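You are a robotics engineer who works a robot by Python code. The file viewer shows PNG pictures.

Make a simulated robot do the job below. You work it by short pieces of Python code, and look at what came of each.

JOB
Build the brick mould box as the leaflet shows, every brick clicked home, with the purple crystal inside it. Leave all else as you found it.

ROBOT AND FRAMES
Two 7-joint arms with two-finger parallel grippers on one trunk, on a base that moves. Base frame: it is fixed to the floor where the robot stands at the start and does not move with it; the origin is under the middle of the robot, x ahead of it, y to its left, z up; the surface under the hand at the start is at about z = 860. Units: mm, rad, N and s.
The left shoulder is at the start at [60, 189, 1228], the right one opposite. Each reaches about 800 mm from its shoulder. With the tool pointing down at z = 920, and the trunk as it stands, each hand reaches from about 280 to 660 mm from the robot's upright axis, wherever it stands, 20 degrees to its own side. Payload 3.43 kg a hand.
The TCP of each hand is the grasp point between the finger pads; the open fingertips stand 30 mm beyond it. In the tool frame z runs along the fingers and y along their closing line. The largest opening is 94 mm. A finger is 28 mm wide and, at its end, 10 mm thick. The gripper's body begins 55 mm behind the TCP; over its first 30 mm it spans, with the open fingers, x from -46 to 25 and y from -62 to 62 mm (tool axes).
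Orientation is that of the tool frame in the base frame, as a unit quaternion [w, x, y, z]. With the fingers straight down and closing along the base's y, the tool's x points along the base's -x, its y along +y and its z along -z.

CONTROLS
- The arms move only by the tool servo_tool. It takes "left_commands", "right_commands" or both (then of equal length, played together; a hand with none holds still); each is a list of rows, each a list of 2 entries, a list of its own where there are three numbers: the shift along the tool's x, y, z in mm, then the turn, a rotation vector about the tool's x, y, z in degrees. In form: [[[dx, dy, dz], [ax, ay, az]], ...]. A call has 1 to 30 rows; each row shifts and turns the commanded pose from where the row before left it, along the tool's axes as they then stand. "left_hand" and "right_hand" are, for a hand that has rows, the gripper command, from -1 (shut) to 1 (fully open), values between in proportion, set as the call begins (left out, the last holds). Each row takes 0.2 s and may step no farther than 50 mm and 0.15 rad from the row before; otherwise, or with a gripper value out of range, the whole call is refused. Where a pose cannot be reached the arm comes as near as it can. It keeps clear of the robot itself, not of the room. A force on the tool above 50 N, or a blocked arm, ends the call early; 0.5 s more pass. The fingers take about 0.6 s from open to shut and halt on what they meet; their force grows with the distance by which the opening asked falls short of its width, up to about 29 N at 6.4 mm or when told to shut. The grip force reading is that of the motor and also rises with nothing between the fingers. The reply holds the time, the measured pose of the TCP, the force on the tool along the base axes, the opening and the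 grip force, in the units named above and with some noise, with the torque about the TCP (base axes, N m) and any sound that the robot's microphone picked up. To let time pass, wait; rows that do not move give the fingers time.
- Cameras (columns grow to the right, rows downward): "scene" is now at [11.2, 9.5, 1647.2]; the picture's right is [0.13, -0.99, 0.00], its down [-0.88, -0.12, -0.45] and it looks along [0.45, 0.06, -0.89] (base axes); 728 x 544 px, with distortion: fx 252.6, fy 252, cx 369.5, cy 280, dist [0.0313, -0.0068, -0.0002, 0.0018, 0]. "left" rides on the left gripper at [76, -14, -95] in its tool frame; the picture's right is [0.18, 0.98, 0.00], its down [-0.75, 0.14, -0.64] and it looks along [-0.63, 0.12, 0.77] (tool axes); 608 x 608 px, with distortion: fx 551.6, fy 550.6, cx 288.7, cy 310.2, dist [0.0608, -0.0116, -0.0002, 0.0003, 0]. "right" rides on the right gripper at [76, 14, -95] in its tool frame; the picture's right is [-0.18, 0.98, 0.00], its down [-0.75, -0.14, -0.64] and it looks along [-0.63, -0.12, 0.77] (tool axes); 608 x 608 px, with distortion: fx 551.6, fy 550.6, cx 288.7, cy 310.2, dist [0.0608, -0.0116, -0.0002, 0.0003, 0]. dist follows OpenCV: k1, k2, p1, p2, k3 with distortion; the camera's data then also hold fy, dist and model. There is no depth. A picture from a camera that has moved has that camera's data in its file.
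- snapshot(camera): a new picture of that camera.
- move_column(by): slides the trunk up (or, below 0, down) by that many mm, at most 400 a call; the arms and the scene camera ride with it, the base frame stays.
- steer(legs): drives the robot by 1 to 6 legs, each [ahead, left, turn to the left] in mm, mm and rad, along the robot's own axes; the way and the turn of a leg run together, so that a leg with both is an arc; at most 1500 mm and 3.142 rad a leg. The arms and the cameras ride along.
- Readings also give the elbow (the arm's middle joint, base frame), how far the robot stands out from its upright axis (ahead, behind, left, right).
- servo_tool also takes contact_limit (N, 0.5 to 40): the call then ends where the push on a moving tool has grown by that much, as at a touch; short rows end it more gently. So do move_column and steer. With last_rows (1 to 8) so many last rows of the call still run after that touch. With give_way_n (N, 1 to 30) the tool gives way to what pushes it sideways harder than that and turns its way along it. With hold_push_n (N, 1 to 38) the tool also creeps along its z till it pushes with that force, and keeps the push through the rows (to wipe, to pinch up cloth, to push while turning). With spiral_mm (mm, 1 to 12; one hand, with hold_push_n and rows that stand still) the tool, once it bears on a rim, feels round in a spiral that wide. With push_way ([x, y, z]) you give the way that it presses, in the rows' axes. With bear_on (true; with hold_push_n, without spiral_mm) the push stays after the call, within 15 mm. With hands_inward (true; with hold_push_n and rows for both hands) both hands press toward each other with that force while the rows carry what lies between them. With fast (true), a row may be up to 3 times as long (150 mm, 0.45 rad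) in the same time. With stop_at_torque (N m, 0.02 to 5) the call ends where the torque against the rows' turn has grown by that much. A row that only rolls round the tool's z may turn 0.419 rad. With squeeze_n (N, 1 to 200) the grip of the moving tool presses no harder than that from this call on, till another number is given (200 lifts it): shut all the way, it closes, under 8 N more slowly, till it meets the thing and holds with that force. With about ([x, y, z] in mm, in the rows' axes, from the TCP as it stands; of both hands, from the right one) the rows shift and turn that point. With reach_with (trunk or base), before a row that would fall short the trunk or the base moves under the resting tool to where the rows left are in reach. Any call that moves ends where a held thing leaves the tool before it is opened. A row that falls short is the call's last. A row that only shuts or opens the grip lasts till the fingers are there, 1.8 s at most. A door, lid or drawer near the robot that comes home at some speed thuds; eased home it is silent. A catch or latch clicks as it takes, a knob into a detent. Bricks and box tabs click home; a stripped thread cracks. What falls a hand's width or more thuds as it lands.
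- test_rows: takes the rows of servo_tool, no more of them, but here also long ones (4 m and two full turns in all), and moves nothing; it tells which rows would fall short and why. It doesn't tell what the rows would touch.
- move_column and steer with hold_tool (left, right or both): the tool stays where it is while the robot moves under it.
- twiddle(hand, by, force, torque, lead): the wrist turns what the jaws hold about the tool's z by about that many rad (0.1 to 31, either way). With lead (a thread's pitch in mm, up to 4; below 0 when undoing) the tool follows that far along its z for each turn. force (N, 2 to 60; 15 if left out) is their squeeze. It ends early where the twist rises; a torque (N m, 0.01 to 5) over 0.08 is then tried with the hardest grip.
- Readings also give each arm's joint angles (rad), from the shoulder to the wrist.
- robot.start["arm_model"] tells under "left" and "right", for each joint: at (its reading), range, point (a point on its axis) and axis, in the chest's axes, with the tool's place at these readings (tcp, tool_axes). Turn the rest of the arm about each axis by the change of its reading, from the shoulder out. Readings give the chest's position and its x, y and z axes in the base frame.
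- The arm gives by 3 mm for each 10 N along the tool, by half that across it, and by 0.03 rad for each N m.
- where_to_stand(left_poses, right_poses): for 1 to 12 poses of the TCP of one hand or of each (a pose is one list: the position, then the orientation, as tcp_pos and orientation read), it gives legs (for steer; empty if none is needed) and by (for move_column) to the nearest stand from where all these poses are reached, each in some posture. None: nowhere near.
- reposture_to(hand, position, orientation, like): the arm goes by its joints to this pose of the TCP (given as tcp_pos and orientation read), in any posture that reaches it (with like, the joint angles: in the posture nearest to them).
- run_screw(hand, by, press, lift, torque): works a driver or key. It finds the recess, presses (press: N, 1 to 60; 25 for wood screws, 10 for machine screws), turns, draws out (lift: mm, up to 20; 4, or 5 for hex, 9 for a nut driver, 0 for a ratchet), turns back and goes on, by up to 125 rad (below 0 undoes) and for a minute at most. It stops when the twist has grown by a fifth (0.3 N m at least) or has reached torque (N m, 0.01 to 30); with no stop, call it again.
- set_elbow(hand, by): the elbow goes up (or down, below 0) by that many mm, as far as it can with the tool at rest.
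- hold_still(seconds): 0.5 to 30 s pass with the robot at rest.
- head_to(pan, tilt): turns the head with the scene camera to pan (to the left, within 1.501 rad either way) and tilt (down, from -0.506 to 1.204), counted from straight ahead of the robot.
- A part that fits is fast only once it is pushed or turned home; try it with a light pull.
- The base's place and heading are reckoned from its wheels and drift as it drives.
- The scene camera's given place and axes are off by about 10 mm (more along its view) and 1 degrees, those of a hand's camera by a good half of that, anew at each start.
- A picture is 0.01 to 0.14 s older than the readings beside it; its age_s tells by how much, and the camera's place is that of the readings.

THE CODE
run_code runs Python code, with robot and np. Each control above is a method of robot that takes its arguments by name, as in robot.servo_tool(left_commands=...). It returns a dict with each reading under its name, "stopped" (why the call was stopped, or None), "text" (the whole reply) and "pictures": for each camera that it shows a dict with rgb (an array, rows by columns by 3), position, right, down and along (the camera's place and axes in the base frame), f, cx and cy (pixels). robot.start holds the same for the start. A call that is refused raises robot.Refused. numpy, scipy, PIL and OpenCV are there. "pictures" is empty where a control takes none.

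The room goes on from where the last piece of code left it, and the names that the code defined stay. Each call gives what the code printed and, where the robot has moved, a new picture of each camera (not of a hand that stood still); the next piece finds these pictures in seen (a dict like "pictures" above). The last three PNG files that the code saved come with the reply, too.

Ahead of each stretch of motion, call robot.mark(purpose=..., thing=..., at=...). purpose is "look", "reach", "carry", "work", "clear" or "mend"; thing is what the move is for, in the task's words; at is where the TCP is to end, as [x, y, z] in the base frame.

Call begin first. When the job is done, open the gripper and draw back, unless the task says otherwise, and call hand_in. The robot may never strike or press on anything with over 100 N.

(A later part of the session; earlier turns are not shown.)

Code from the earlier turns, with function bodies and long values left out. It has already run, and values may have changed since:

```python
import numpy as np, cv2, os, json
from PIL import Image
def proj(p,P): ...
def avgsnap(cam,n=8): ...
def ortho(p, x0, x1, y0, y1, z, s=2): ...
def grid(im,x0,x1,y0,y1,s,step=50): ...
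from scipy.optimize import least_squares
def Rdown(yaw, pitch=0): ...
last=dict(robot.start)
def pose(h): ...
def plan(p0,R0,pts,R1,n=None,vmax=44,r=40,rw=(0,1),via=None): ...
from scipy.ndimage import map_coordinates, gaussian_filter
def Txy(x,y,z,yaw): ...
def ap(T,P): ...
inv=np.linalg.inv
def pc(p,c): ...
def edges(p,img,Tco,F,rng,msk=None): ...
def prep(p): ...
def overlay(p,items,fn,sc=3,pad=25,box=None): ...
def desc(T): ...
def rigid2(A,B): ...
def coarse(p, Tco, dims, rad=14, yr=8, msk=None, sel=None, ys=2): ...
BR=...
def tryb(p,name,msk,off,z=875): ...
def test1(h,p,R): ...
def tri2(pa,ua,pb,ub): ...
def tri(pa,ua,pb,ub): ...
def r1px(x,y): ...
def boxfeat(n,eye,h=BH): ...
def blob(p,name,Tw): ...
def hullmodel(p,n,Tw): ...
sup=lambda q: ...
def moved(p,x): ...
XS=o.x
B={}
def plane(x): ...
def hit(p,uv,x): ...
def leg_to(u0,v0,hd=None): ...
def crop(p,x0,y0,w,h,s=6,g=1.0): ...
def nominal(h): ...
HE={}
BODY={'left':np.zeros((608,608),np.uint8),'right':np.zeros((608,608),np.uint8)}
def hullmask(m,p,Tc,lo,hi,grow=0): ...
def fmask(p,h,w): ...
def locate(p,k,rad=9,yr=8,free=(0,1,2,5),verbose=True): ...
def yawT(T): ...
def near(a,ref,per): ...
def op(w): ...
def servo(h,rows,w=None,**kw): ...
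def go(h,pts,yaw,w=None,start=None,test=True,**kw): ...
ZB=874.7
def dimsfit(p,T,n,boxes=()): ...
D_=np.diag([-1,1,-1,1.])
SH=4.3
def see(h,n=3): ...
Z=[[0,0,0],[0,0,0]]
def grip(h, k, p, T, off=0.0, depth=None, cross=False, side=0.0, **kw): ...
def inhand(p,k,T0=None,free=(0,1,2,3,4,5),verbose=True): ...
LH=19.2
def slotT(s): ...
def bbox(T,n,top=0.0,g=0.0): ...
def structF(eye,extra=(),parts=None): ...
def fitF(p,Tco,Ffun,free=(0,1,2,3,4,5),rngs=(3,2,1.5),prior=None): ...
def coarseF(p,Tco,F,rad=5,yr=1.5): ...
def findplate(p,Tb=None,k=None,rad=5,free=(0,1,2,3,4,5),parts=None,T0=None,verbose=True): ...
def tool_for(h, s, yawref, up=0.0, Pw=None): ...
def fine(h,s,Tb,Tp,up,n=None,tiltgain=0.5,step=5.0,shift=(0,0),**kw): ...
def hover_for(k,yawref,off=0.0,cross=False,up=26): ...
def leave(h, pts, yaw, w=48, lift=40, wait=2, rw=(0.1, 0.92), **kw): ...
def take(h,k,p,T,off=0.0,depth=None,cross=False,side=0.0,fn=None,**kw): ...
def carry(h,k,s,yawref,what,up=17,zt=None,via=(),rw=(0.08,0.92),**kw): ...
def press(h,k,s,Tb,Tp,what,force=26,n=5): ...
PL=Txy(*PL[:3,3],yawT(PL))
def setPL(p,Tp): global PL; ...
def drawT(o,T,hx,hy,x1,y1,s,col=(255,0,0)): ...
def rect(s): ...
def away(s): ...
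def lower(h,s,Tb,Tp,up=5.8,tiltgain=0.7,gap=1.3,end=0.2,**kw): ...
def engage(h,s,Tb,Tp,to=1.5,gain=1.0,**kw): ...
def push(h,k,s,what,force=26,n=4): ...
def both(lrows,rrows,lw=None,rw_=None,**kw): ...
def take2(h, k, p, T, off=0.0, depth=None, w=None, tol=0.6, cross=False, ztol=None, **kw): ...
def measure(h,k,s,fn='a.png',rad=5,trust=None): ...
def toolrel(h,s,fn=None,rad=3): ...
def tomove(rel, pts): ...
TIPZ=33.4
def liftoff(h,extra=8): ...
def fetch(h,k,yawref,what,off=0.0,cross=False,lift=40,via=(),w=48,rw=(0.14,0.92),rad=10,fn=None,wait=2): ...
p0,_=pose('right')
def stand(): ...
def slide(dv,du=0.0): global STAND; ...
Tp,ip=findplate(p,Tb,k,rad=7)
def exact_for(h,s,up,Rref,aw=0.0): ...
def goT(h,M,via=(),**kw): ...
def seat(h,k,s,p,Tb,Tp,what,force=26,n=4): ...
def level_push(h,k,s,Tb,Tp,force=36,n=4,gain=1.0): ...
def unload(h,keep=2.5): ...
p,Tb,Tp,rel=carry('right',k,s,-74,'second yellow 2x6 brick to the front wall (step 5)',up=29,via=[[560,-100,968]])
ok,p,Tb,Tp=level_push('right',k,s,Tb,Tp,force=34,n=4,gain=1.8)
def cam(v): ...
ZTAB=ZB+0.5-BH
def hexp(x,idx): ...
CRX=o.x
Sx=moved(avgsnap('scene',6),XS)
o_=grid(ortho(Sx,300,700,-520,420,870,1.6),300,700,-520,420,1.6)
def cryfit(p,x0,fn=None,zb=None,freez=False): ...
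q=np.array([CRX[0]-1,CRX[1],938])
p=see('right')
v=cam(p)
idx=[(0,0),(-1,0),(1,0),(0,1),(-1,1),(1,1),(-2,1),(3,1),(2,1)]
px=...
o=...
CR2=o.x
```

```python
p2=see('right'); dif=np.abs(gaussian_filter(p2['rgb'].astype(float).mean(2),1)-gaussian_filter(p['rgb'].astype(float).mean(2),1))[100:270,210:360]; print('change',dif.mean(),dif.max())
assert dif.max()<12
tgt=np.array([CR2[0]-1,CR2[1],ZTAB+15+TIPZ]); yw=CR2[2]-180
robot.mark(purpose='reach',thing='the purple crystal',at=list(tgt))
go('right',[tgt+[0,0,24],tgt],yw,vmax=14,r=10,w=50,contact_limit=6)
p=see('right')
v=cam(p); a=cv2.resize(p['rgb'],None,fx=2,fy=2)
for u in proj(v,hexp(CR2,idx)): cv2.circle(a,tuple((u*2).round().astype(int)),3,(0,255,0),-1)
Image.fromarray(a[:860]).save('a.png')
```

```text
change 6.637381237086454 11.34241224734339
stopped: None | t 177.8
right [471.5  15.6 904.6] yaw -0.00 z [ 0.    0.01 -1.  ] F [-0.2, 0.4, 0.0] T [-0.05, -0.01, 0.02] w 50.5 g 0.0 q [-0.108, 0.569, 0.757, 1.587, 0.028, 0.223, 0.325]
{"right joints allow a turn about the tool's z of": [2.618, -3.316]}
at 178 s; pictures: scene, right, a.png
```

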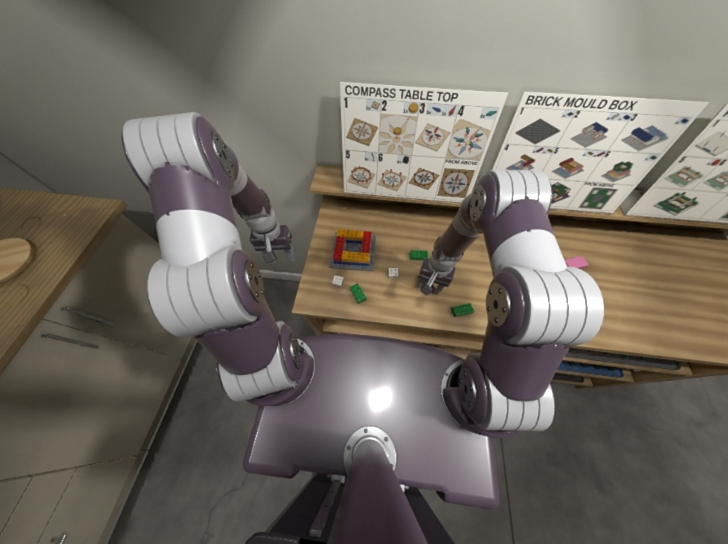

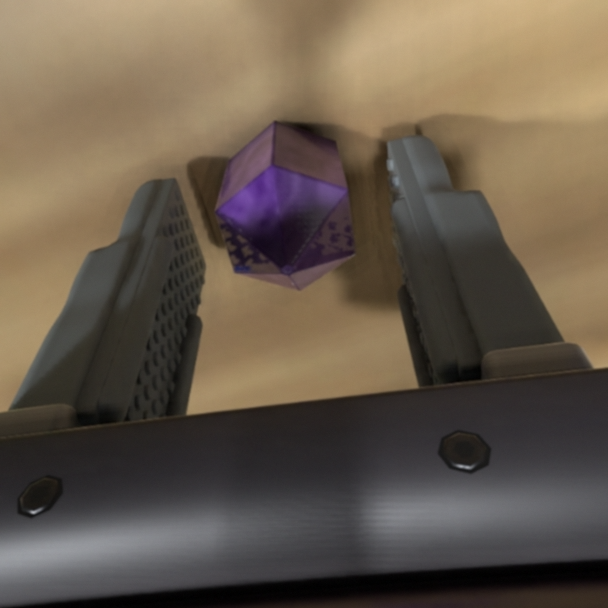

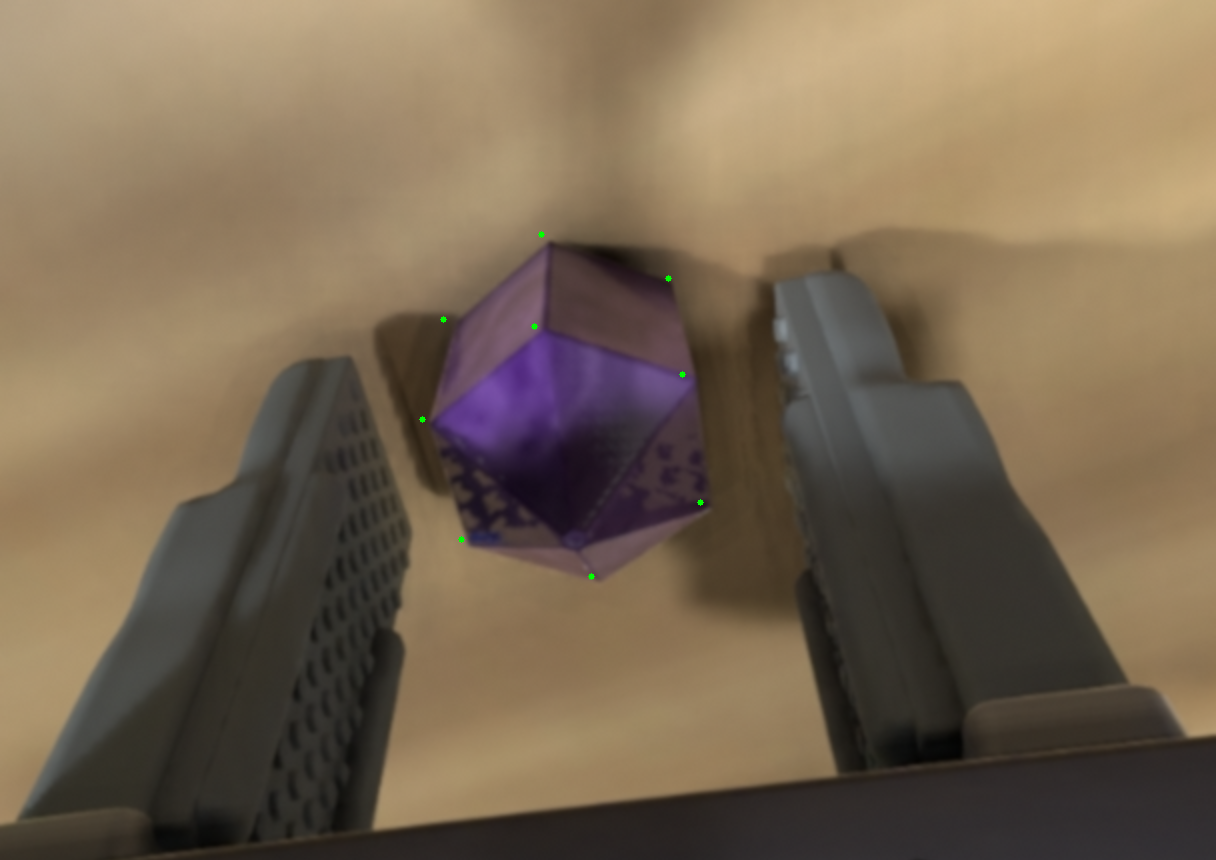

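```python
servo('right',[Z],w=0,squeeze_n=12)
assert 26<last['right_width']<33
p0,_=pose('right'); CRZ=p0[2]-ZTAB
yw=yawT(PL); q=PL[:3,3]+[0,0,2*LH+SH+13+CRZ]+Rdown(yw).apply([1.5,0,0])
robot.mark(purpose='carry',thing='the purple crystal into the box',at=list(PL[:3,3]+[0,0,SH+CRZ]))
go('right',[p0+[0,0,70],q+[0,0,10],q],yw,r=30,rw=(0.1,0.9))
p=see('right')
cm=np.zeros((608,608),np.uint8); cv2.fillPoly(cm,[np.array([[270,110],[350,130],[370,270],[300,300],[215,280],[205,200]])],1); p['m']=p['m']|cm
Tp,ip=findplate(p,rad=5); overlay(p,[(Tp,ip)],'a.png',2.2,pad=15); rel=inv(HE['right']@Tp); print('tool over plate',desc(rel@D_),CRZ)
```

```text
stopped: None | t 179.2
right [472.   15.4 904.6] yaw -0.00 z [ 0.01  0.01 -1.  ] F [-0.3, -1.1, 3.3] T [-0.05, 0.0, -0.04] w 35.4 g 10.6 q [-0.108, 0.569, 0.757, 1.587, 0.017, 0.22, 0.337]
{'left_mean force': [-0.11, -0.14, 0.04], 'right_mean force': [-0.06, -0.38, 0.37], "right joints allow a turn about the tool's z of": [2.618, -3.316]}
Traceback (most recent call last):
  File "code75", line 3, in <module>
    assert 26<last['right_width']<33
           ^^^^^^^^^^^^^^^^^^^^^^^^^
AssertionError
at 179 s; pictures: scene, right
```

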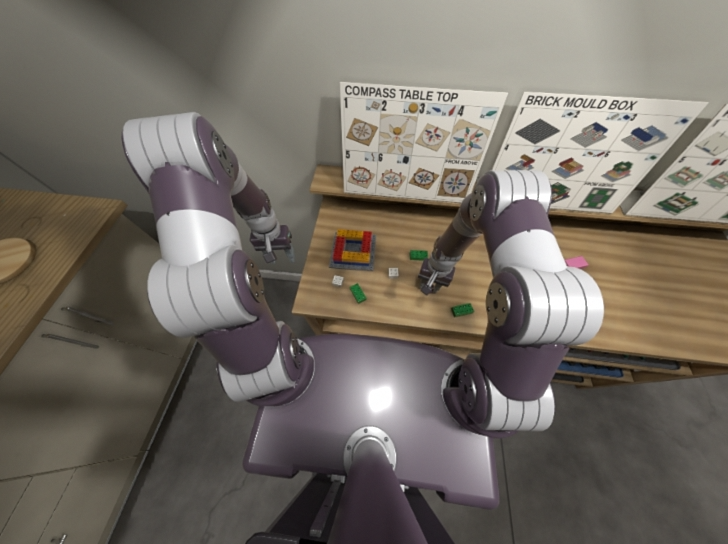

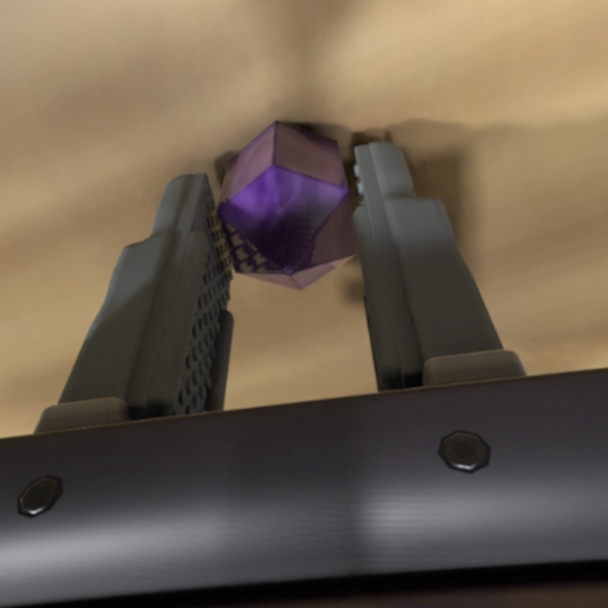

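```python
p0,_=pose('right'); CRZ=p0[2]-ZTAB
yw=yawT(PL); q=PL[:3,3]+[0,0,2*LH+SH+13+CRZ]+Rdown(yw).apply([1.5,0,0])
robot.mark(purpose='carry',thing='the purple crystal into the box',at=list(PL[:3,3]+[0,0,SH+CRZ]))
go('right',[p0+[0,0,70],q+[0,0,10],q],yw,r=30,rw=(0.1,0.9))
cm=np.zeros((608,608),np.uint8); cv2.fillPoly(cm,[np.array([[270,110],[350,130],[370,270],[300,300],[215,280],[205,200]])],1)
p=see('right'); p['m']=p['m']|cm
Tp,ip=findplate(p,rad=5); overlay(p,[(Tp,ip)],'a.png',2.2,pad=15); rel=inv(HE['right']@Tp); print('tool over plate',desc(rel@D_),CRZ)
```

```text
Traceback (most recent call last):
  File "code76", line 5, in <module>
    go('right',[p0+[0,0,70],q+[0,0,10],q],yw,r=30,rw=(0.1,0.9))
    ~~^^^^^^^^^^^^^^^^^^^^^^^^^^^^^^^^^^^^^^^^^^^^^^^^^^^^^^^^^
  File "code20", line 45, in go
    if 'every row is in reach' not in t: raise RuntimeError(t)
                                         ^^^^^^^^^^^^^^^^^^^^^
RuntimeError: right hand would fall short: row 10, 11 (row 10: joint 6 at its end (1 is at the shoulder); short by 5.0 mm and 0.0 rad; the last pose is in reach with the trunk moved by 50.0 mm; with reach_with the robot looks for a place from which the rows are in reach)
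at 179 s; pictures: scene
```

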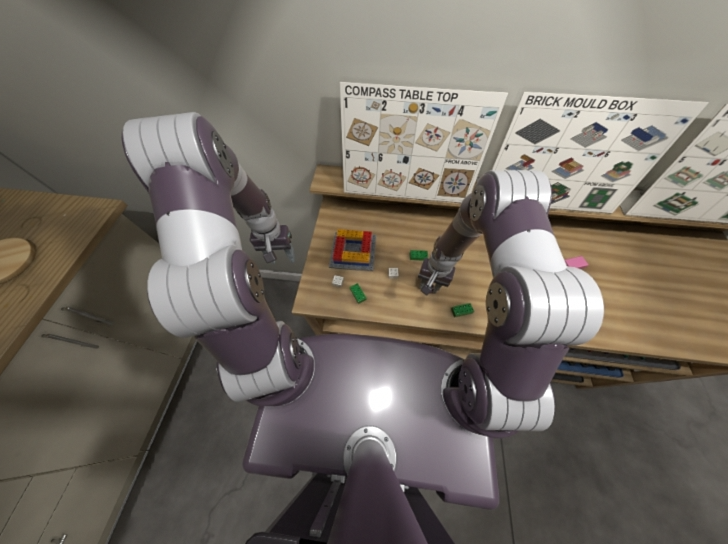

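```python
p0,R0=pose('right')
for pit in[1.5,2.5,3.5]:
    Rt=Rdown(yawT(PL),pit); q=ap(PL,[[-3,0,2*LH+SH+12]])[0]-Rt.apply([-1.5,0,CRZ])
    rows=plan(p0,R0,[p0+[0,0,70],q+[-10,-25,7],q,q+[1,1,-50]],Rt,r=30,rw=(0.1,0.6)); print(pit,q,robot.test_rows(right_commands=rows)['text'][:130])
```

```text
1.5 [521.41 311.63 966.02] every row is in reach
2.5 [520.6  311.39 965.97] every row is in reach
3.5 [519.78 311.16 965.9 ] every row is in reach
at 179 s; pictures: scene
```

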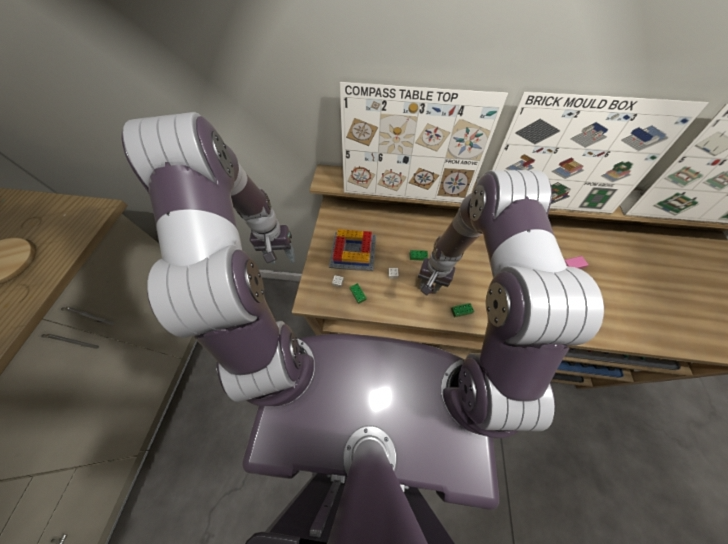

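```python
Rt=Rdown(yawT(PL),2.2); q=ap(PL,[[-2,0,2*LH+SH+12]])[0]-Rt.apply([-1.5,0,CRZ])
rows=plan(p0,R0,[p0+[0,0,70],q+[-10,-25,8],q],Rt,r=30,rw=(0.1,0.75))
servo('right',rows)
cm=np.zeros((608,608),np.uint8); cv2.fillPoly(cm,[np.array([[270,110],[350,130],[370,270],[300,300],[215,280],[205,200]])],1)
p=see('right'); p['m']=p['m']|cm
Tp,ip=findplate(p,rad=5); overlay(p,[(Tp,ip)],'a.png',2.2,pad=15); rel=inv(HE['right']@Tp); print('tool over plate',desc(rel@D_),CRZ)
```

```text
stopped: None | t 181.6
right [520.9 310.5 965.6] yaw 16.10 z [ 0.03  0.01 -1.  ] F [0.2, 0.6, -0.6] T [0.02, 0.01, -0.02] w 35.4 g 10.0 q [-0.602, 1.136, 0.225, 0.801, -0.021, 0.946, 0.578]
{"right joints allow a turn about the tool's z of": [2.443, -3.491]}
plate [ 0.19  2.5  -0.5   0.  ] [528.92 313.54 862.95] yaw 16.10 tilt 0.33 -0.33 med 0.22 inl 0.93 N 836
tool over plate [ -9.13  -1.29 102.59] yaw -0.01 tilt -2.30 0.40 48.60000000000002
at 182 s; pictures: scene, right, a.png
```

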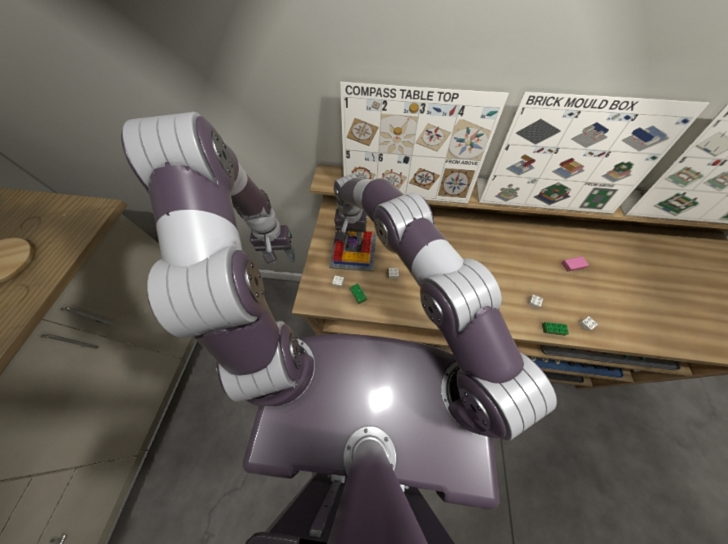

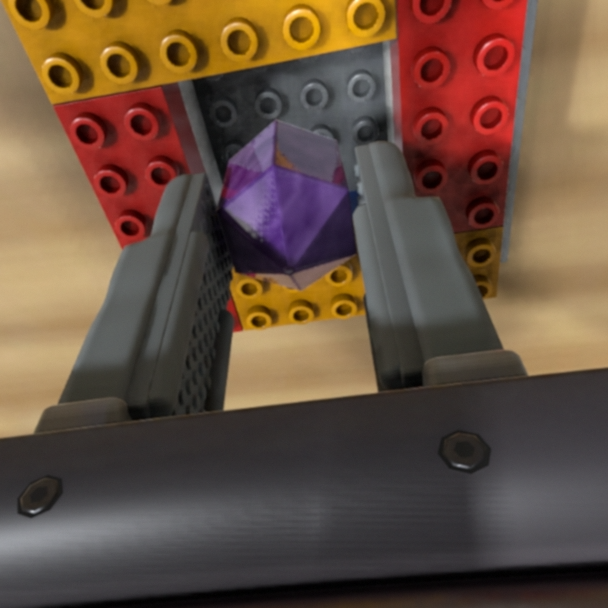

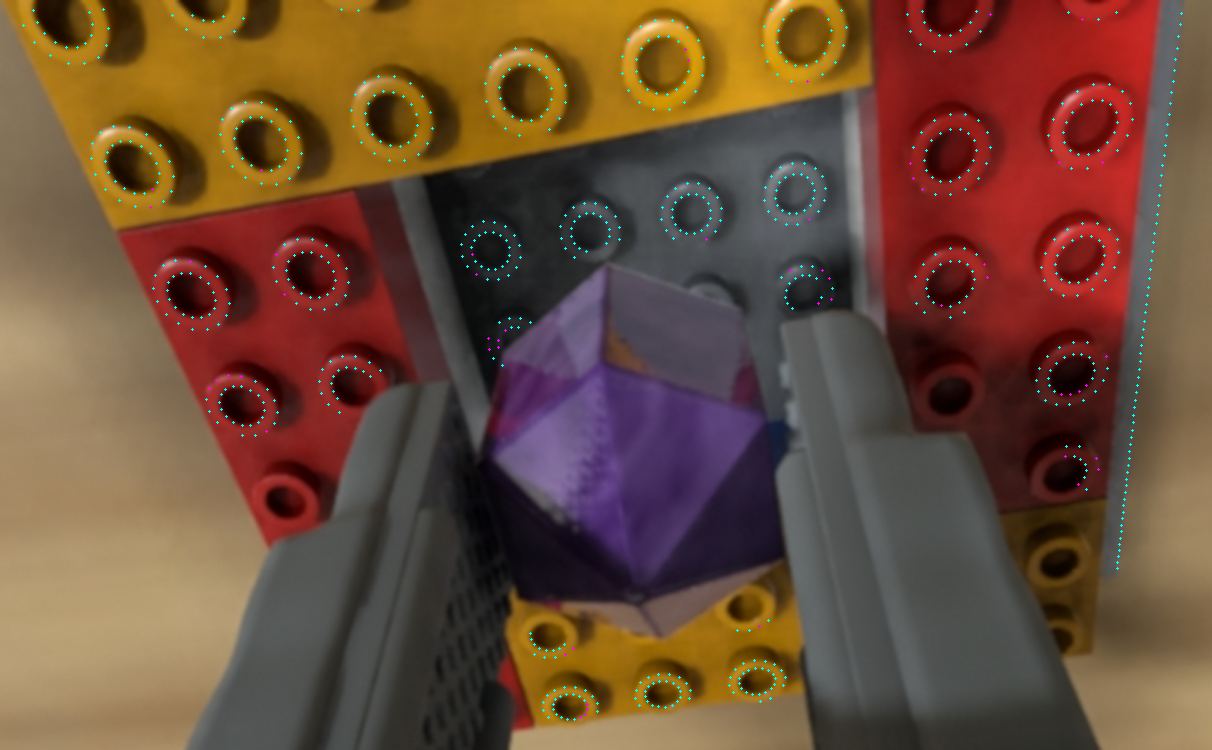

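```python
setPL(p,Tp)
servo('right',tomove(rel,[[-7.5,-0.4,99],[-6,0,91],[-5.5,0,82],[-5.5,0,77]]))
p=see('right'); p['m']=p['m']|cm; Tp,ip=findplate(p,rad=3); rel=inv(HE['right']@Tp); print('tool over plate',desc(rel@D_))
assert abs(rel[1,3])<3
x_=float(np.clip(rel[0,3],-7,-4.5))
r=servo('right',tomove(rel,[[x_,0,rel[2,3]-2],[x_,0,70],[x_,0,65],[x_,0,60],[x_,0,57],[x_,0,55],[x_,0,53.3]]),contact_limit=3)
p=see('right'); p['m']=p['m']|cm; Tp,ip=findplate(p,rad=3); rel=inv(HE['right']@Tp); print('tool over plate',desc(rel@D_))
```

```text
stopped: None | t 182.7
right [523.6 314.3 940.7] yaw 16.10 z [ 0.03  0.01 -1.  ] F [0.8, 0.4, -0.8] T [-0.02, 0.03, -0.01] w 35.4 g 10.6 q [-0.602, 1.223, 0.206, 0.74, -0.021, 0.941, 0.578]
{"right joints allow a turn about the tool's z of": [2.443, -3.491]}
plate [0.19 0.5  1.   0.  ] [528.83 314.75 863.09] yaw 16.07 tilt 0.37 -0.36 med 0.25 inl 0.91 N 746
tool over plate [-5.66  0.52 77.58] yaw 0.01 tilt -2.35 0.43
stopped: None | t 184.6
right [524.1 313.3 915.8] yaw 16.09 z [ 0.03  0.01 -1.  ] F [0.4, -0.2, -0.1] T [0.01, -0.02, -0.02] w 35.4 g 10.2 q [-0.6, 1.285, 0.202, 0.705, -0.021, 0.916, 0.578]
{"right joints allow a turn about the tool's z of": [2.443, -3.491]}
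plate [0.19 0.5  1.5  0.  ] [529.28 314.93 862.54] yaw 16.11 tilt 0.35 -0.24 med 0.29 inl 0.89 N 608
tool over plate [-5.76 -0.36 53.23] yaw -0.03 tilt -2.34 0.42
at 185 s; pictures: scene, right
```

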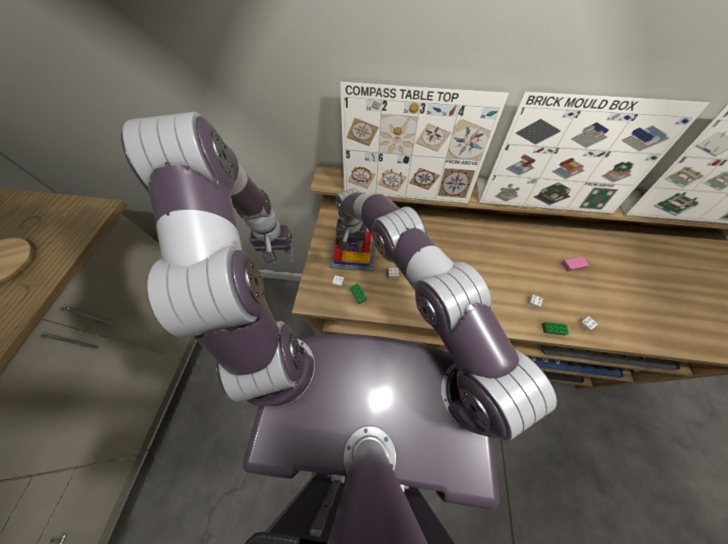

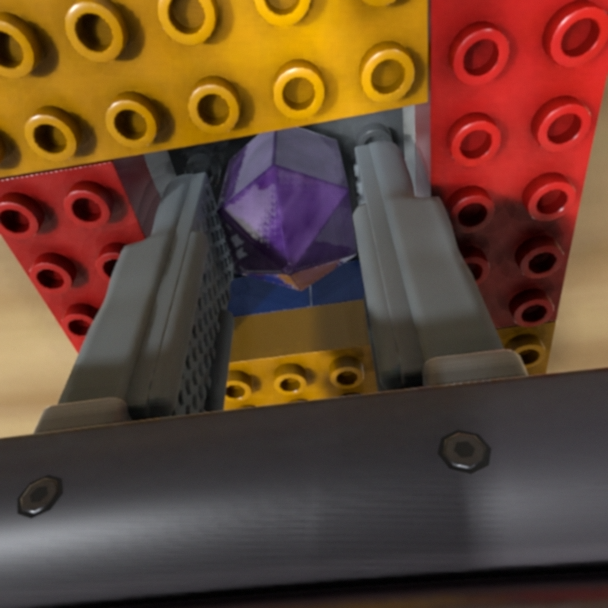

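```python
r=servo('right',tomove(rel,[[rel[0,3],-0.1,52.4],[rel[0,3],0,51.6],[rel[0,3],0,51.0]]),contact_limit=2)
p=see('right'); p['m']=p['m']|cm; Tp,ip=findplate(p,rad=3); rel=inv(HE['right']@Tp); print('tool over plate',desc(rel@D_))
```

```text
stopped: stopped in row 3 (right hand): the force on the tool changed by as much as was asked; the commanded pose now lies on the row's line, as far along as the tool got | t 185.9
right [524.3 313.3 915.7] yaw 16.09 z [ 0.03  0.01 -1.  ] F [0.1, 0.6, 0.8] T [0.0, 0.03, -0.02] w 35.4 g 10.5 q [-0.599, 1.288, 0.199, 0.702, -0.019, 0.92, 0.576]
{"right joints allow a turn about the tool's z of": [2.443, -3.491], 'stopped in row 3 (right hand)': "the force on the tool changed by as much as was asked; the commanded pose now lies on the row's line, as far along as the tool got"}
plate [0.19 1.   1.   0.  ] [529.55 315.07 862.8 ] yaw 16.12 tilt 0.30 -0.27 med 0.27 inl 0.89 N 601
tool over plate [-5.81 -0.49 52.87] yaw -0.03 tilt -2.30 0.45
at 186 s; pictures: scene
```

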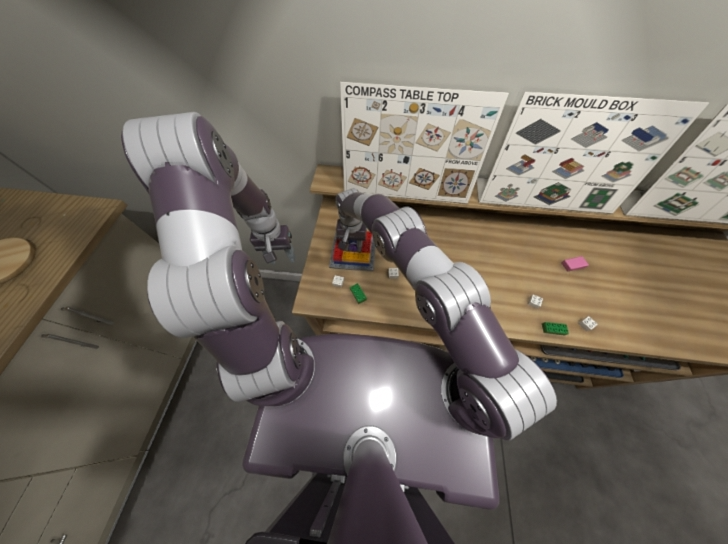

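```python
setPL(p,Tp)
robot.mark(purpose='clear',thing='the purple crystal',at=list(pose('right')[0]+[0,0,42]))
x_=rel[0,3]
servo('right',[Z,Z]+tomove(rel,[[x_,-0.2,57],[x_,-0.1,64],[x_,0,73],[x_,0,84],[x_-1,0,95]]),w=39.8,squeeze_n=200)
p=see('right'); Tp,ip=findplate(p,rad=3); rel=inv(HE['right']@Tp); print('tool over plate',desc(rel@D_)); setPL(p,Tp)
Image.fromarray(crop(p,150,30,300,300,3.5,.8)).save('a.png')
```

```text
stopped: None | t 187.9
right [523.1 314.3 956.6] yaw 16.09 z [ 0.03  0.01 -1.  ] F [0.7, -0.3, 0.4] T [0.01, 0.05, 0.02] w 39.9 g 0.0 q [-0.6, 1.182, 0.206, 0.763, -0.019, 0.956, 0.576]
{"right joints allow a turn about the tool's z of": [2.443, -3.491]}
plate [ 0.14 -1.5   0.5   0.  ] [528.21 315.14 862.61] yaw 16.08 tilt 0.43 -0.35 med 0.29 inl 0.83 N 866
tool over plate [-5.84  0.04 93.95] yaw 0.00 tilt -2.42 0.53
at 188 s; pictures: scene, right, a.png
```

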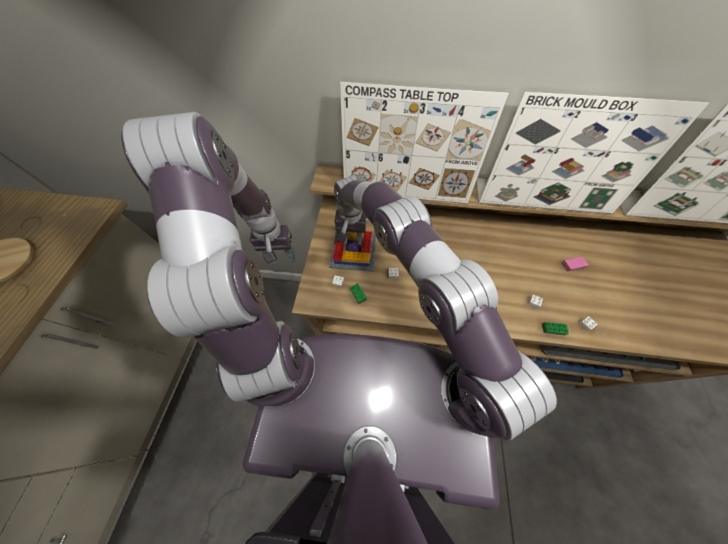

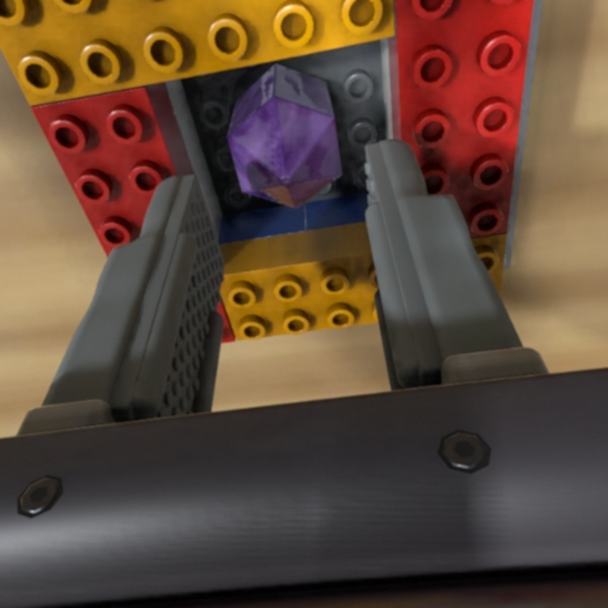

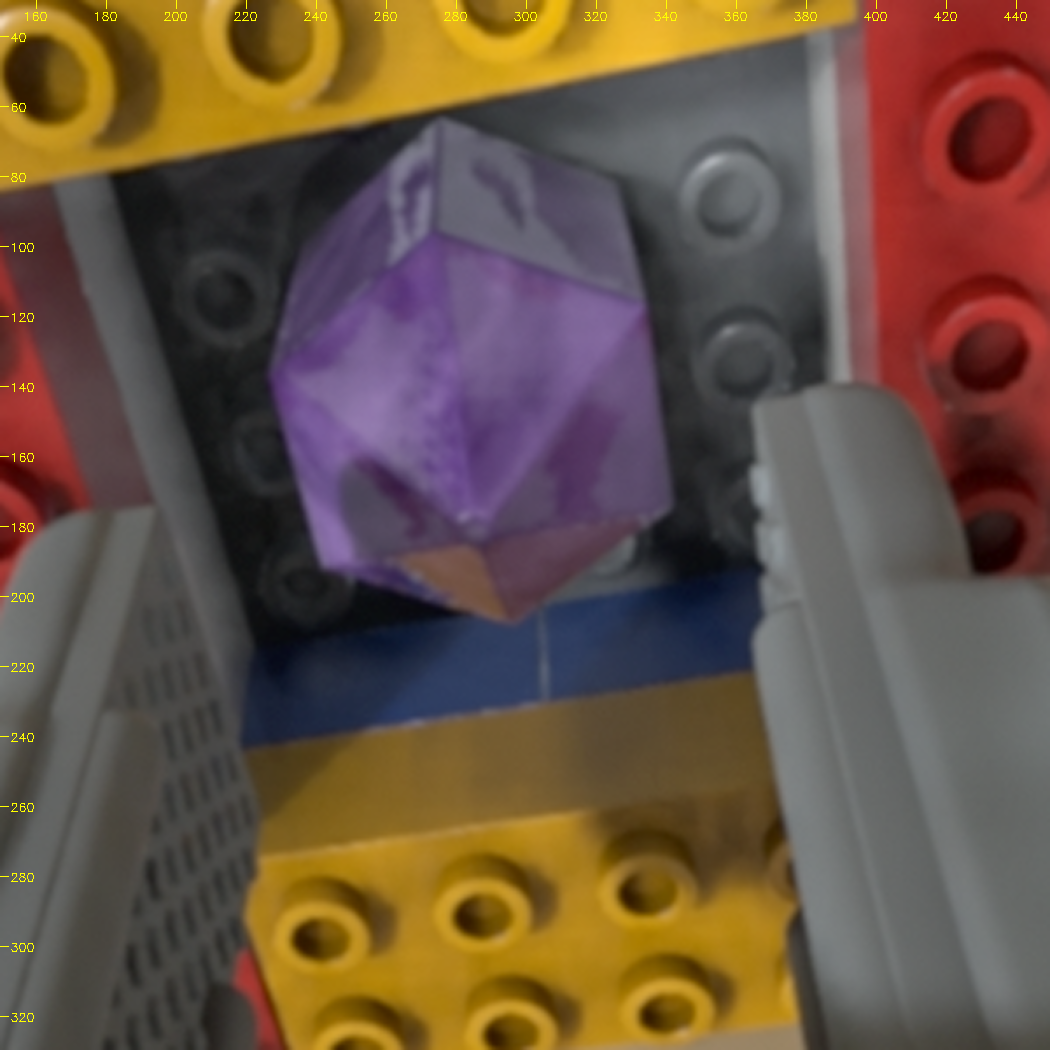

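```python
_structF=structF
def structF(eye,extra=(),parts=None):
    return _structF(eye,list(extra)+[(Txy(-2,0,0,0),[-18,-17,0],[18,17,42])],parts)
DEPTH=5.5
B['greenB'][:2,3]=[590,77]; B['greenD']=Txy(478,-391,ZB,-77.5); B['greenC'][:2,3]=[436,-110]
k='greenB'; p,T=fetch('right',k,107,'first green brick (step 6)',lift=12,wait=0,via=[[560,200,968]],rw=(0.05,0.92),fn='b.png',rad=8)
take('right',k,p,T,off=1)
s='gr'; p,Tb,Tp,rel=carry('right',k,s,16,'first green brick to the right wall (step 6)',up=16,rw=(0.1,0.8),via=[[562,170,972]])
```

```text
stopped: None | t 191.2
right [590.4  75.8 932.7] yaw 107.25 z [-0.01 -0.   -1.  ] F [-0.6, -0.2, -0.4] T [0.01, -0.03, 0.0] w 48.3 g 0.0 q [-0.143, 0.911, 0.4, 1.19, -0.002, 0.644, -1.484]
{"right joints allow a turn about the tool's z of": [4.363, -1.396]}
greenB [ 0.16 -6.    2.5   2.  ] [590.94  83.3  874.95] yaw -71.29 tilt 0.00 0.00 med 0.23 inl 0.90 [-0.17 -0.08]
grip at [591.26  82.36 899.45] 108.71
stopped: None | t 192.5
right [591.5  84.5 900.5] yaw 108.39 z [ 0. -0. -1.] F [0.4, -0.8, -0.5] T [0.0, 0.02, -0.01] w 48.3 g 0.1 q [-0.159, 1.0, 0.403, 1.131, -0.005, 0.599, -1.484]
{"right joints allow a turn about the tool's z of": [4.363, -1.396]}
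stopped: None | t 193.1
right [591.4  83.2 899.3] yaw 108.39 z [ 0. -0. -1.] F [-0.6, 0.4, -0.2] T [-0.05, 0.01, 0.01] w 30.5 g 29.1 q [-0.159, 1.005, 0.401, 1.127, -0.007, 0.604, -1.484]
{'left_mean force': [-0.26, -0.25, 0.01], 'right_mean force': [0.21, -0.22, 0.27], "right joints allow a turn about the tool's z of": [4.363, -1.396]}
in hand greenB [ -1.    -0.18 -23.63] yaw -0.20 tilt -0.24 0.02 med 0.24 inl 0.69 N 274
stopped: None | t 197.1
right [541.6 269.  958.6] yaw 16.68 z [ 0.  0. -1.] F [-0.3, -0.5, -0.8] T [-0.02, 0.01, 0.01] w 30.5 g 29.9 q [-0.517, 1.115, 0.22, 0.894, -0.002, 0.906, 0.471]
{"right joints allow a turn about the tool's z of": [2.443, -3.491]}
in hand greenB [ -0.84  -0.18 -23.72] yaw -0.13 tilt -0.56 0.17 med 0.23 inl 0.72 N 283
plate [ 0.19  0.   -1.    0.  ] [529.   314.13 862.01] yaw 16.05 tilt 0.36 -0.47 med 0.26 inl 0.93 N 304
brick from its seat (slot axes): [-1.58  0.34 14.86] yaw 0.49 tilt -1.15 0.61
at 197 s; pictures: scene, right, b.png, a.png
```

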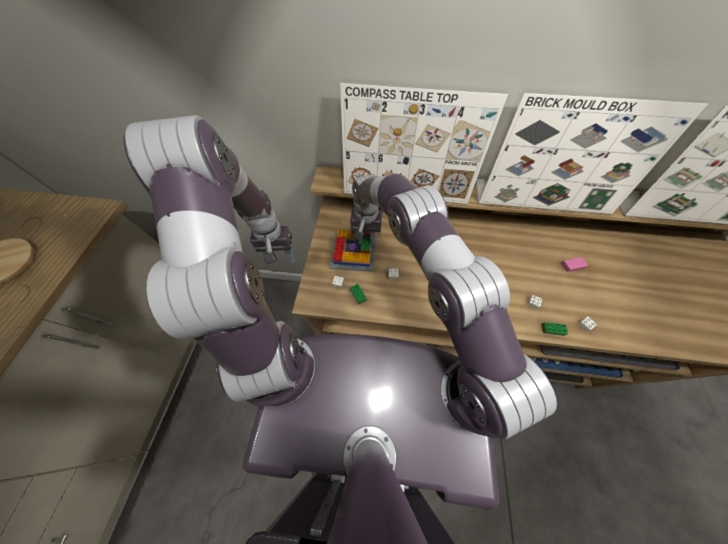

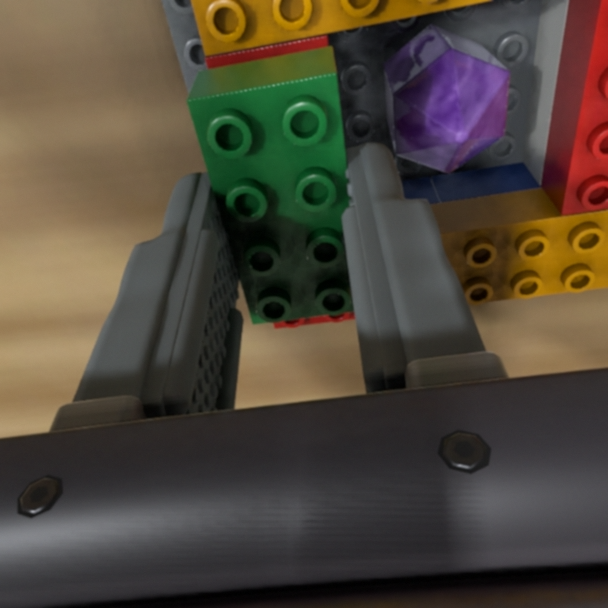

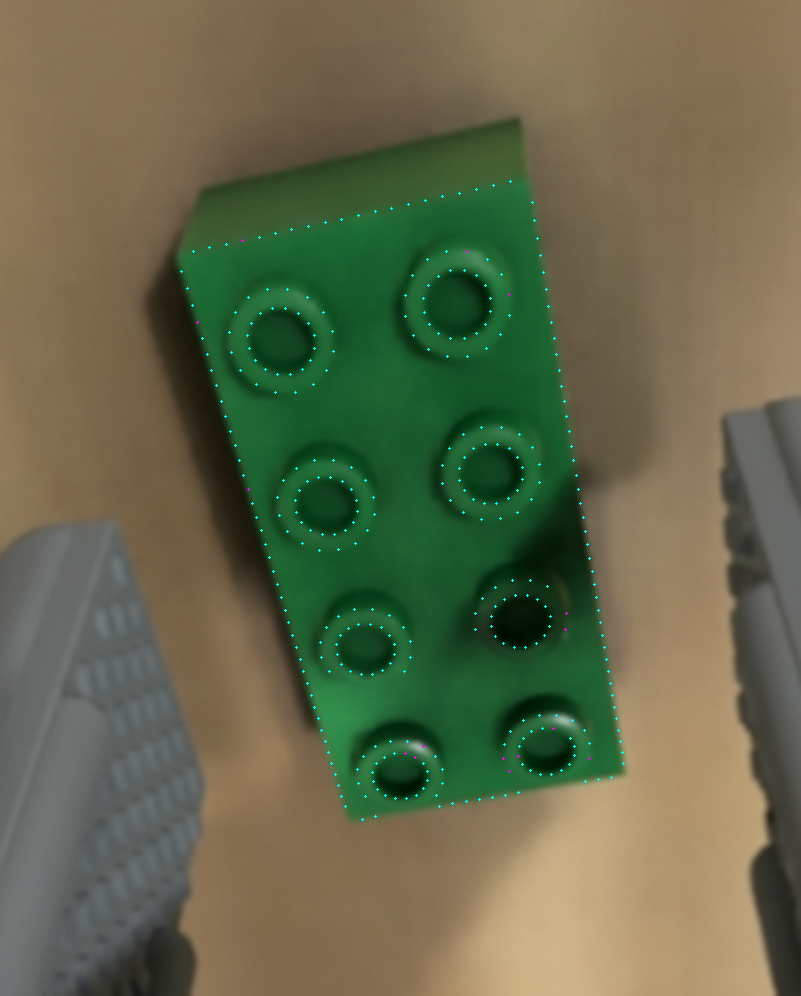

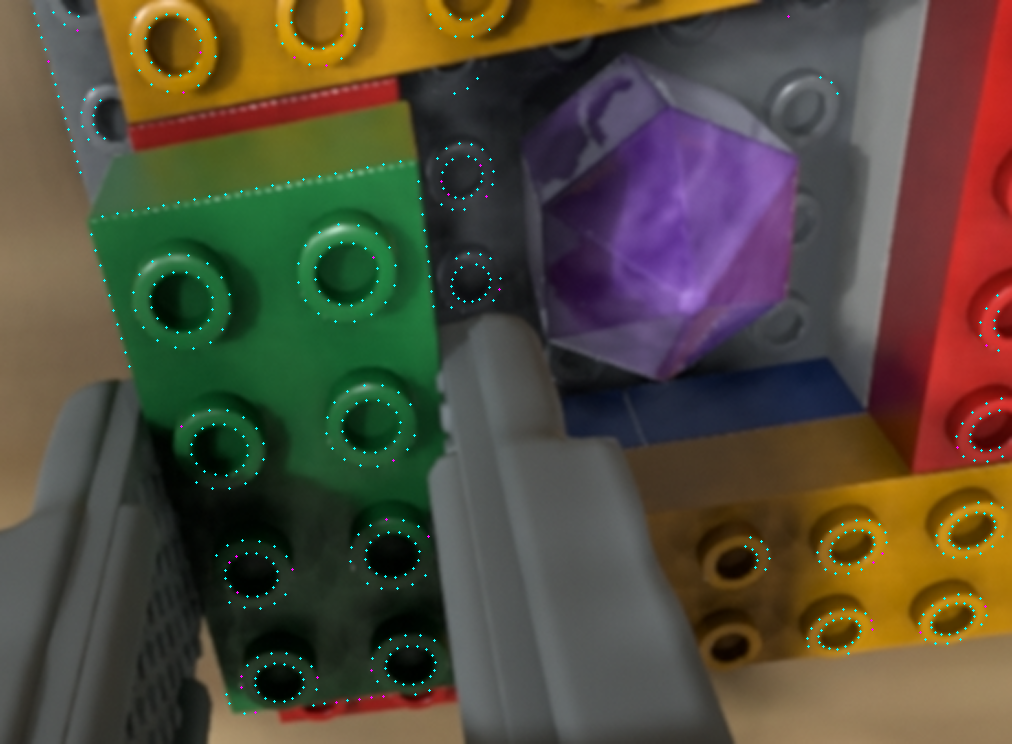

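```python
ok,p,Tb,Tp=seat('right',k,s,p,Tb,Tp,'press the first green brick home',force=27,n=5)
```

```text
stopped: None | t 198.4
right [544.9 269.7 951.7] yaw 16.21 z [-0.01 -0.01 -1.  ] F [0.8, 0.8, 0.2] T [0.03, 0.01, -0.01] w 30.5 g 29.2 q [-0.513, 1.168, 0.195, 0.846, 0.005, 0.946, 0.473]
{"right joints allow a turn about the tool's z of": [2.443, -3.491]}
in hand greenB [ -0.79  -0.18 -23.81] yaw -0.12 tilt -0.68 0.16 med 0.24 inl 0.72 N 285
plate [0.17 1.   0.   0.  ] [530.11 314.06 862.77] yaw 16.09 tilt 0.48 -0.34 med 0.24 inl 0.91 N 277
brick from its seat (slot axes): [0.19 0.61 7.26] yaw -0.00 tilt -0.20 0.30
stopped: None | t 199.3
right [542.9 268.2 948.5] yaw 16.21 z [-0.01 -0.01 -1.  ] F [-0.9, -0.8, 3.1] T [0.0, -0.01, -0.01] w 30.5 g 29.6 q [-0.511, 1.169, 0.201, 0.848, 0.005, 0.935, 0.471]
{"right joints allow a turn about the tool's z of": [2.443, -3.491]}
in hand greenB [ -0.83  -0.18 -23.75] yaw -0.11 tilt -0.57 0.24 med 0.23 inl 0.72 N 285
plate [0.17 0.   0.   0.  ] [528.57 313.92 862.66] yaw 16.09 tilt 0.44 -0.41 med 0.25 inl 0.87 N 288
brick from its seat (slot axes): [-0.6  -0.61  4.16] yaw 0.01 tilt -0.05 0.44
NOT ENGAGED
at 199 s; pictures: scene, right
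```

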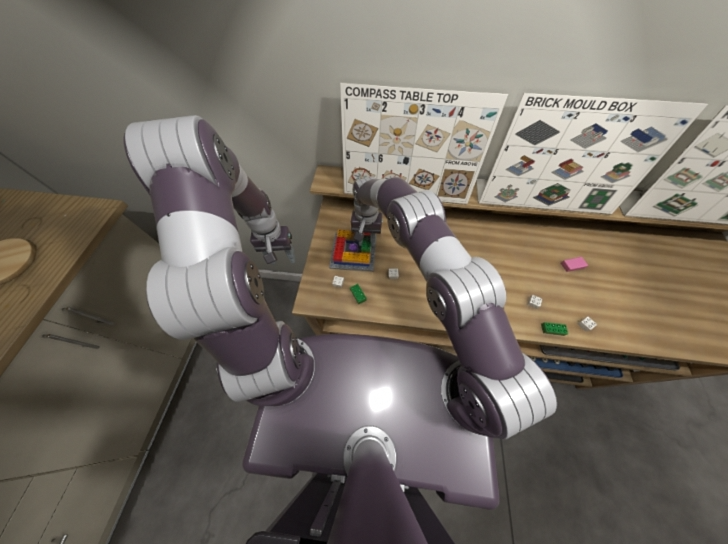

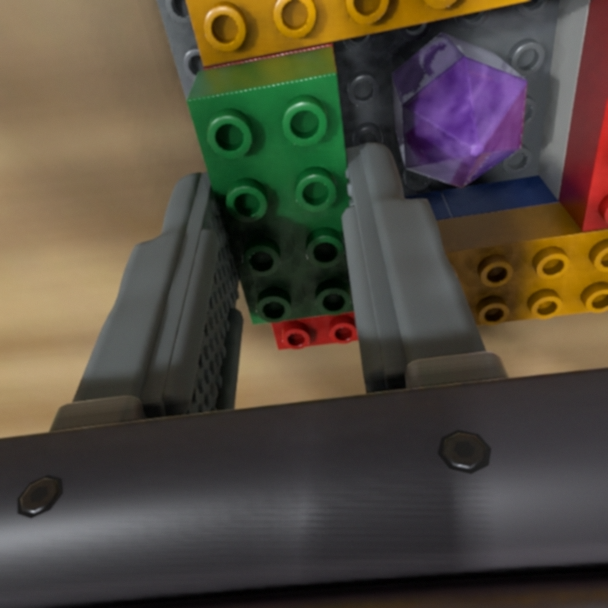

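```python
def nudge(h,k,s,Tb,Tp,gain=1.0):
    Ts=HE[h]@Tp@slotT(s); rel=inv(Ts)@HE[h]@Tb; dl=Ts[:3,:3]@np.r_[-rel[:2,3]*gain,0]
    servo(h,[[[float(dl[0]),float(dl[1]),-1.5],[0,0,0]],[[0,0,0.7],[0,0,0]],[[0,0,1.2],[0,0,0]]])
    return measure(h,k,s,rad=2,fn=None)
p,Tb,Tp,rel=nudge('right',k,s,Tb,Tp)
if np.abs(rel[:2,3]).max()<0.55: ok,p,Tb,Tp=push('right',k,s,'press the first green brick home',27,5)
```

```text
stopped: None | t 200.1
right [543.6 268.7 948.4] yaw 16.32 z [-0.01 -0.   -1.  ] F [0.6, 1.4, 3.2] T [0.11, -0.06, 0.04] w 30.5 g 29.0 q [-0.511, 1.171, 0.201, 0.846, 0.005, 0.934, 0.469]
{"right joints allow a turn about the tool's z of": [2.443, -3.491]}
in hand greenB [ -0.81  -0.17 -23.77] yaw -0.09 tilt -0.61 0.25 med 0.23 inl 0.70 N 282
plate [0.16 0.5  0.5  0.  ] [528.78 314.2  863.64] yaw 16.08 tilt 0.22 -0.30 med 0.26 inl 0.88 N 275
brick from its seat (slot axes): [ 0.3  -0.32  3.15] yaw 0.16 tilt -0.14 0.53
stopped: None | t 201.5
right [542.2 269.  944. ] yaw 16.10 z [-0.01 -0.   -1.  ] F [-4.0, -1.3, 27.2] T [-0.1, 0.07, 0.02] w 30.5 g 28.8 q [-0.511, 1.197, 0.194, 0.826, 0.003, 0.935, 0.471]
{'left_mean force': [-0.21, -0.07, -0.12], 'right_mean force': [-1.41, -1.27, 19.38], "right joints allow a turn about the tool's z of": [2.443, -3.491], 'heard': 'click'}
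in hand greenB [ -0.89  -0.17 -23.64] yaw -0.07 tilt -0.59 0.05 med 0.23 inl 0.70 N 280
plate [ 0.18 -0.5   0.5   0.  ] [527.61 314.34 862.93] yaw 15.89 tilt 0.48 -0.27 med 0.23 inl 0.89 N 286
brick from its seat (slot axes): [ 0.07 -0.07 -0.39] yaw 0.13 tilt -0.60 0.27
SEATED click
at 202 s; pictures: scene, right
```

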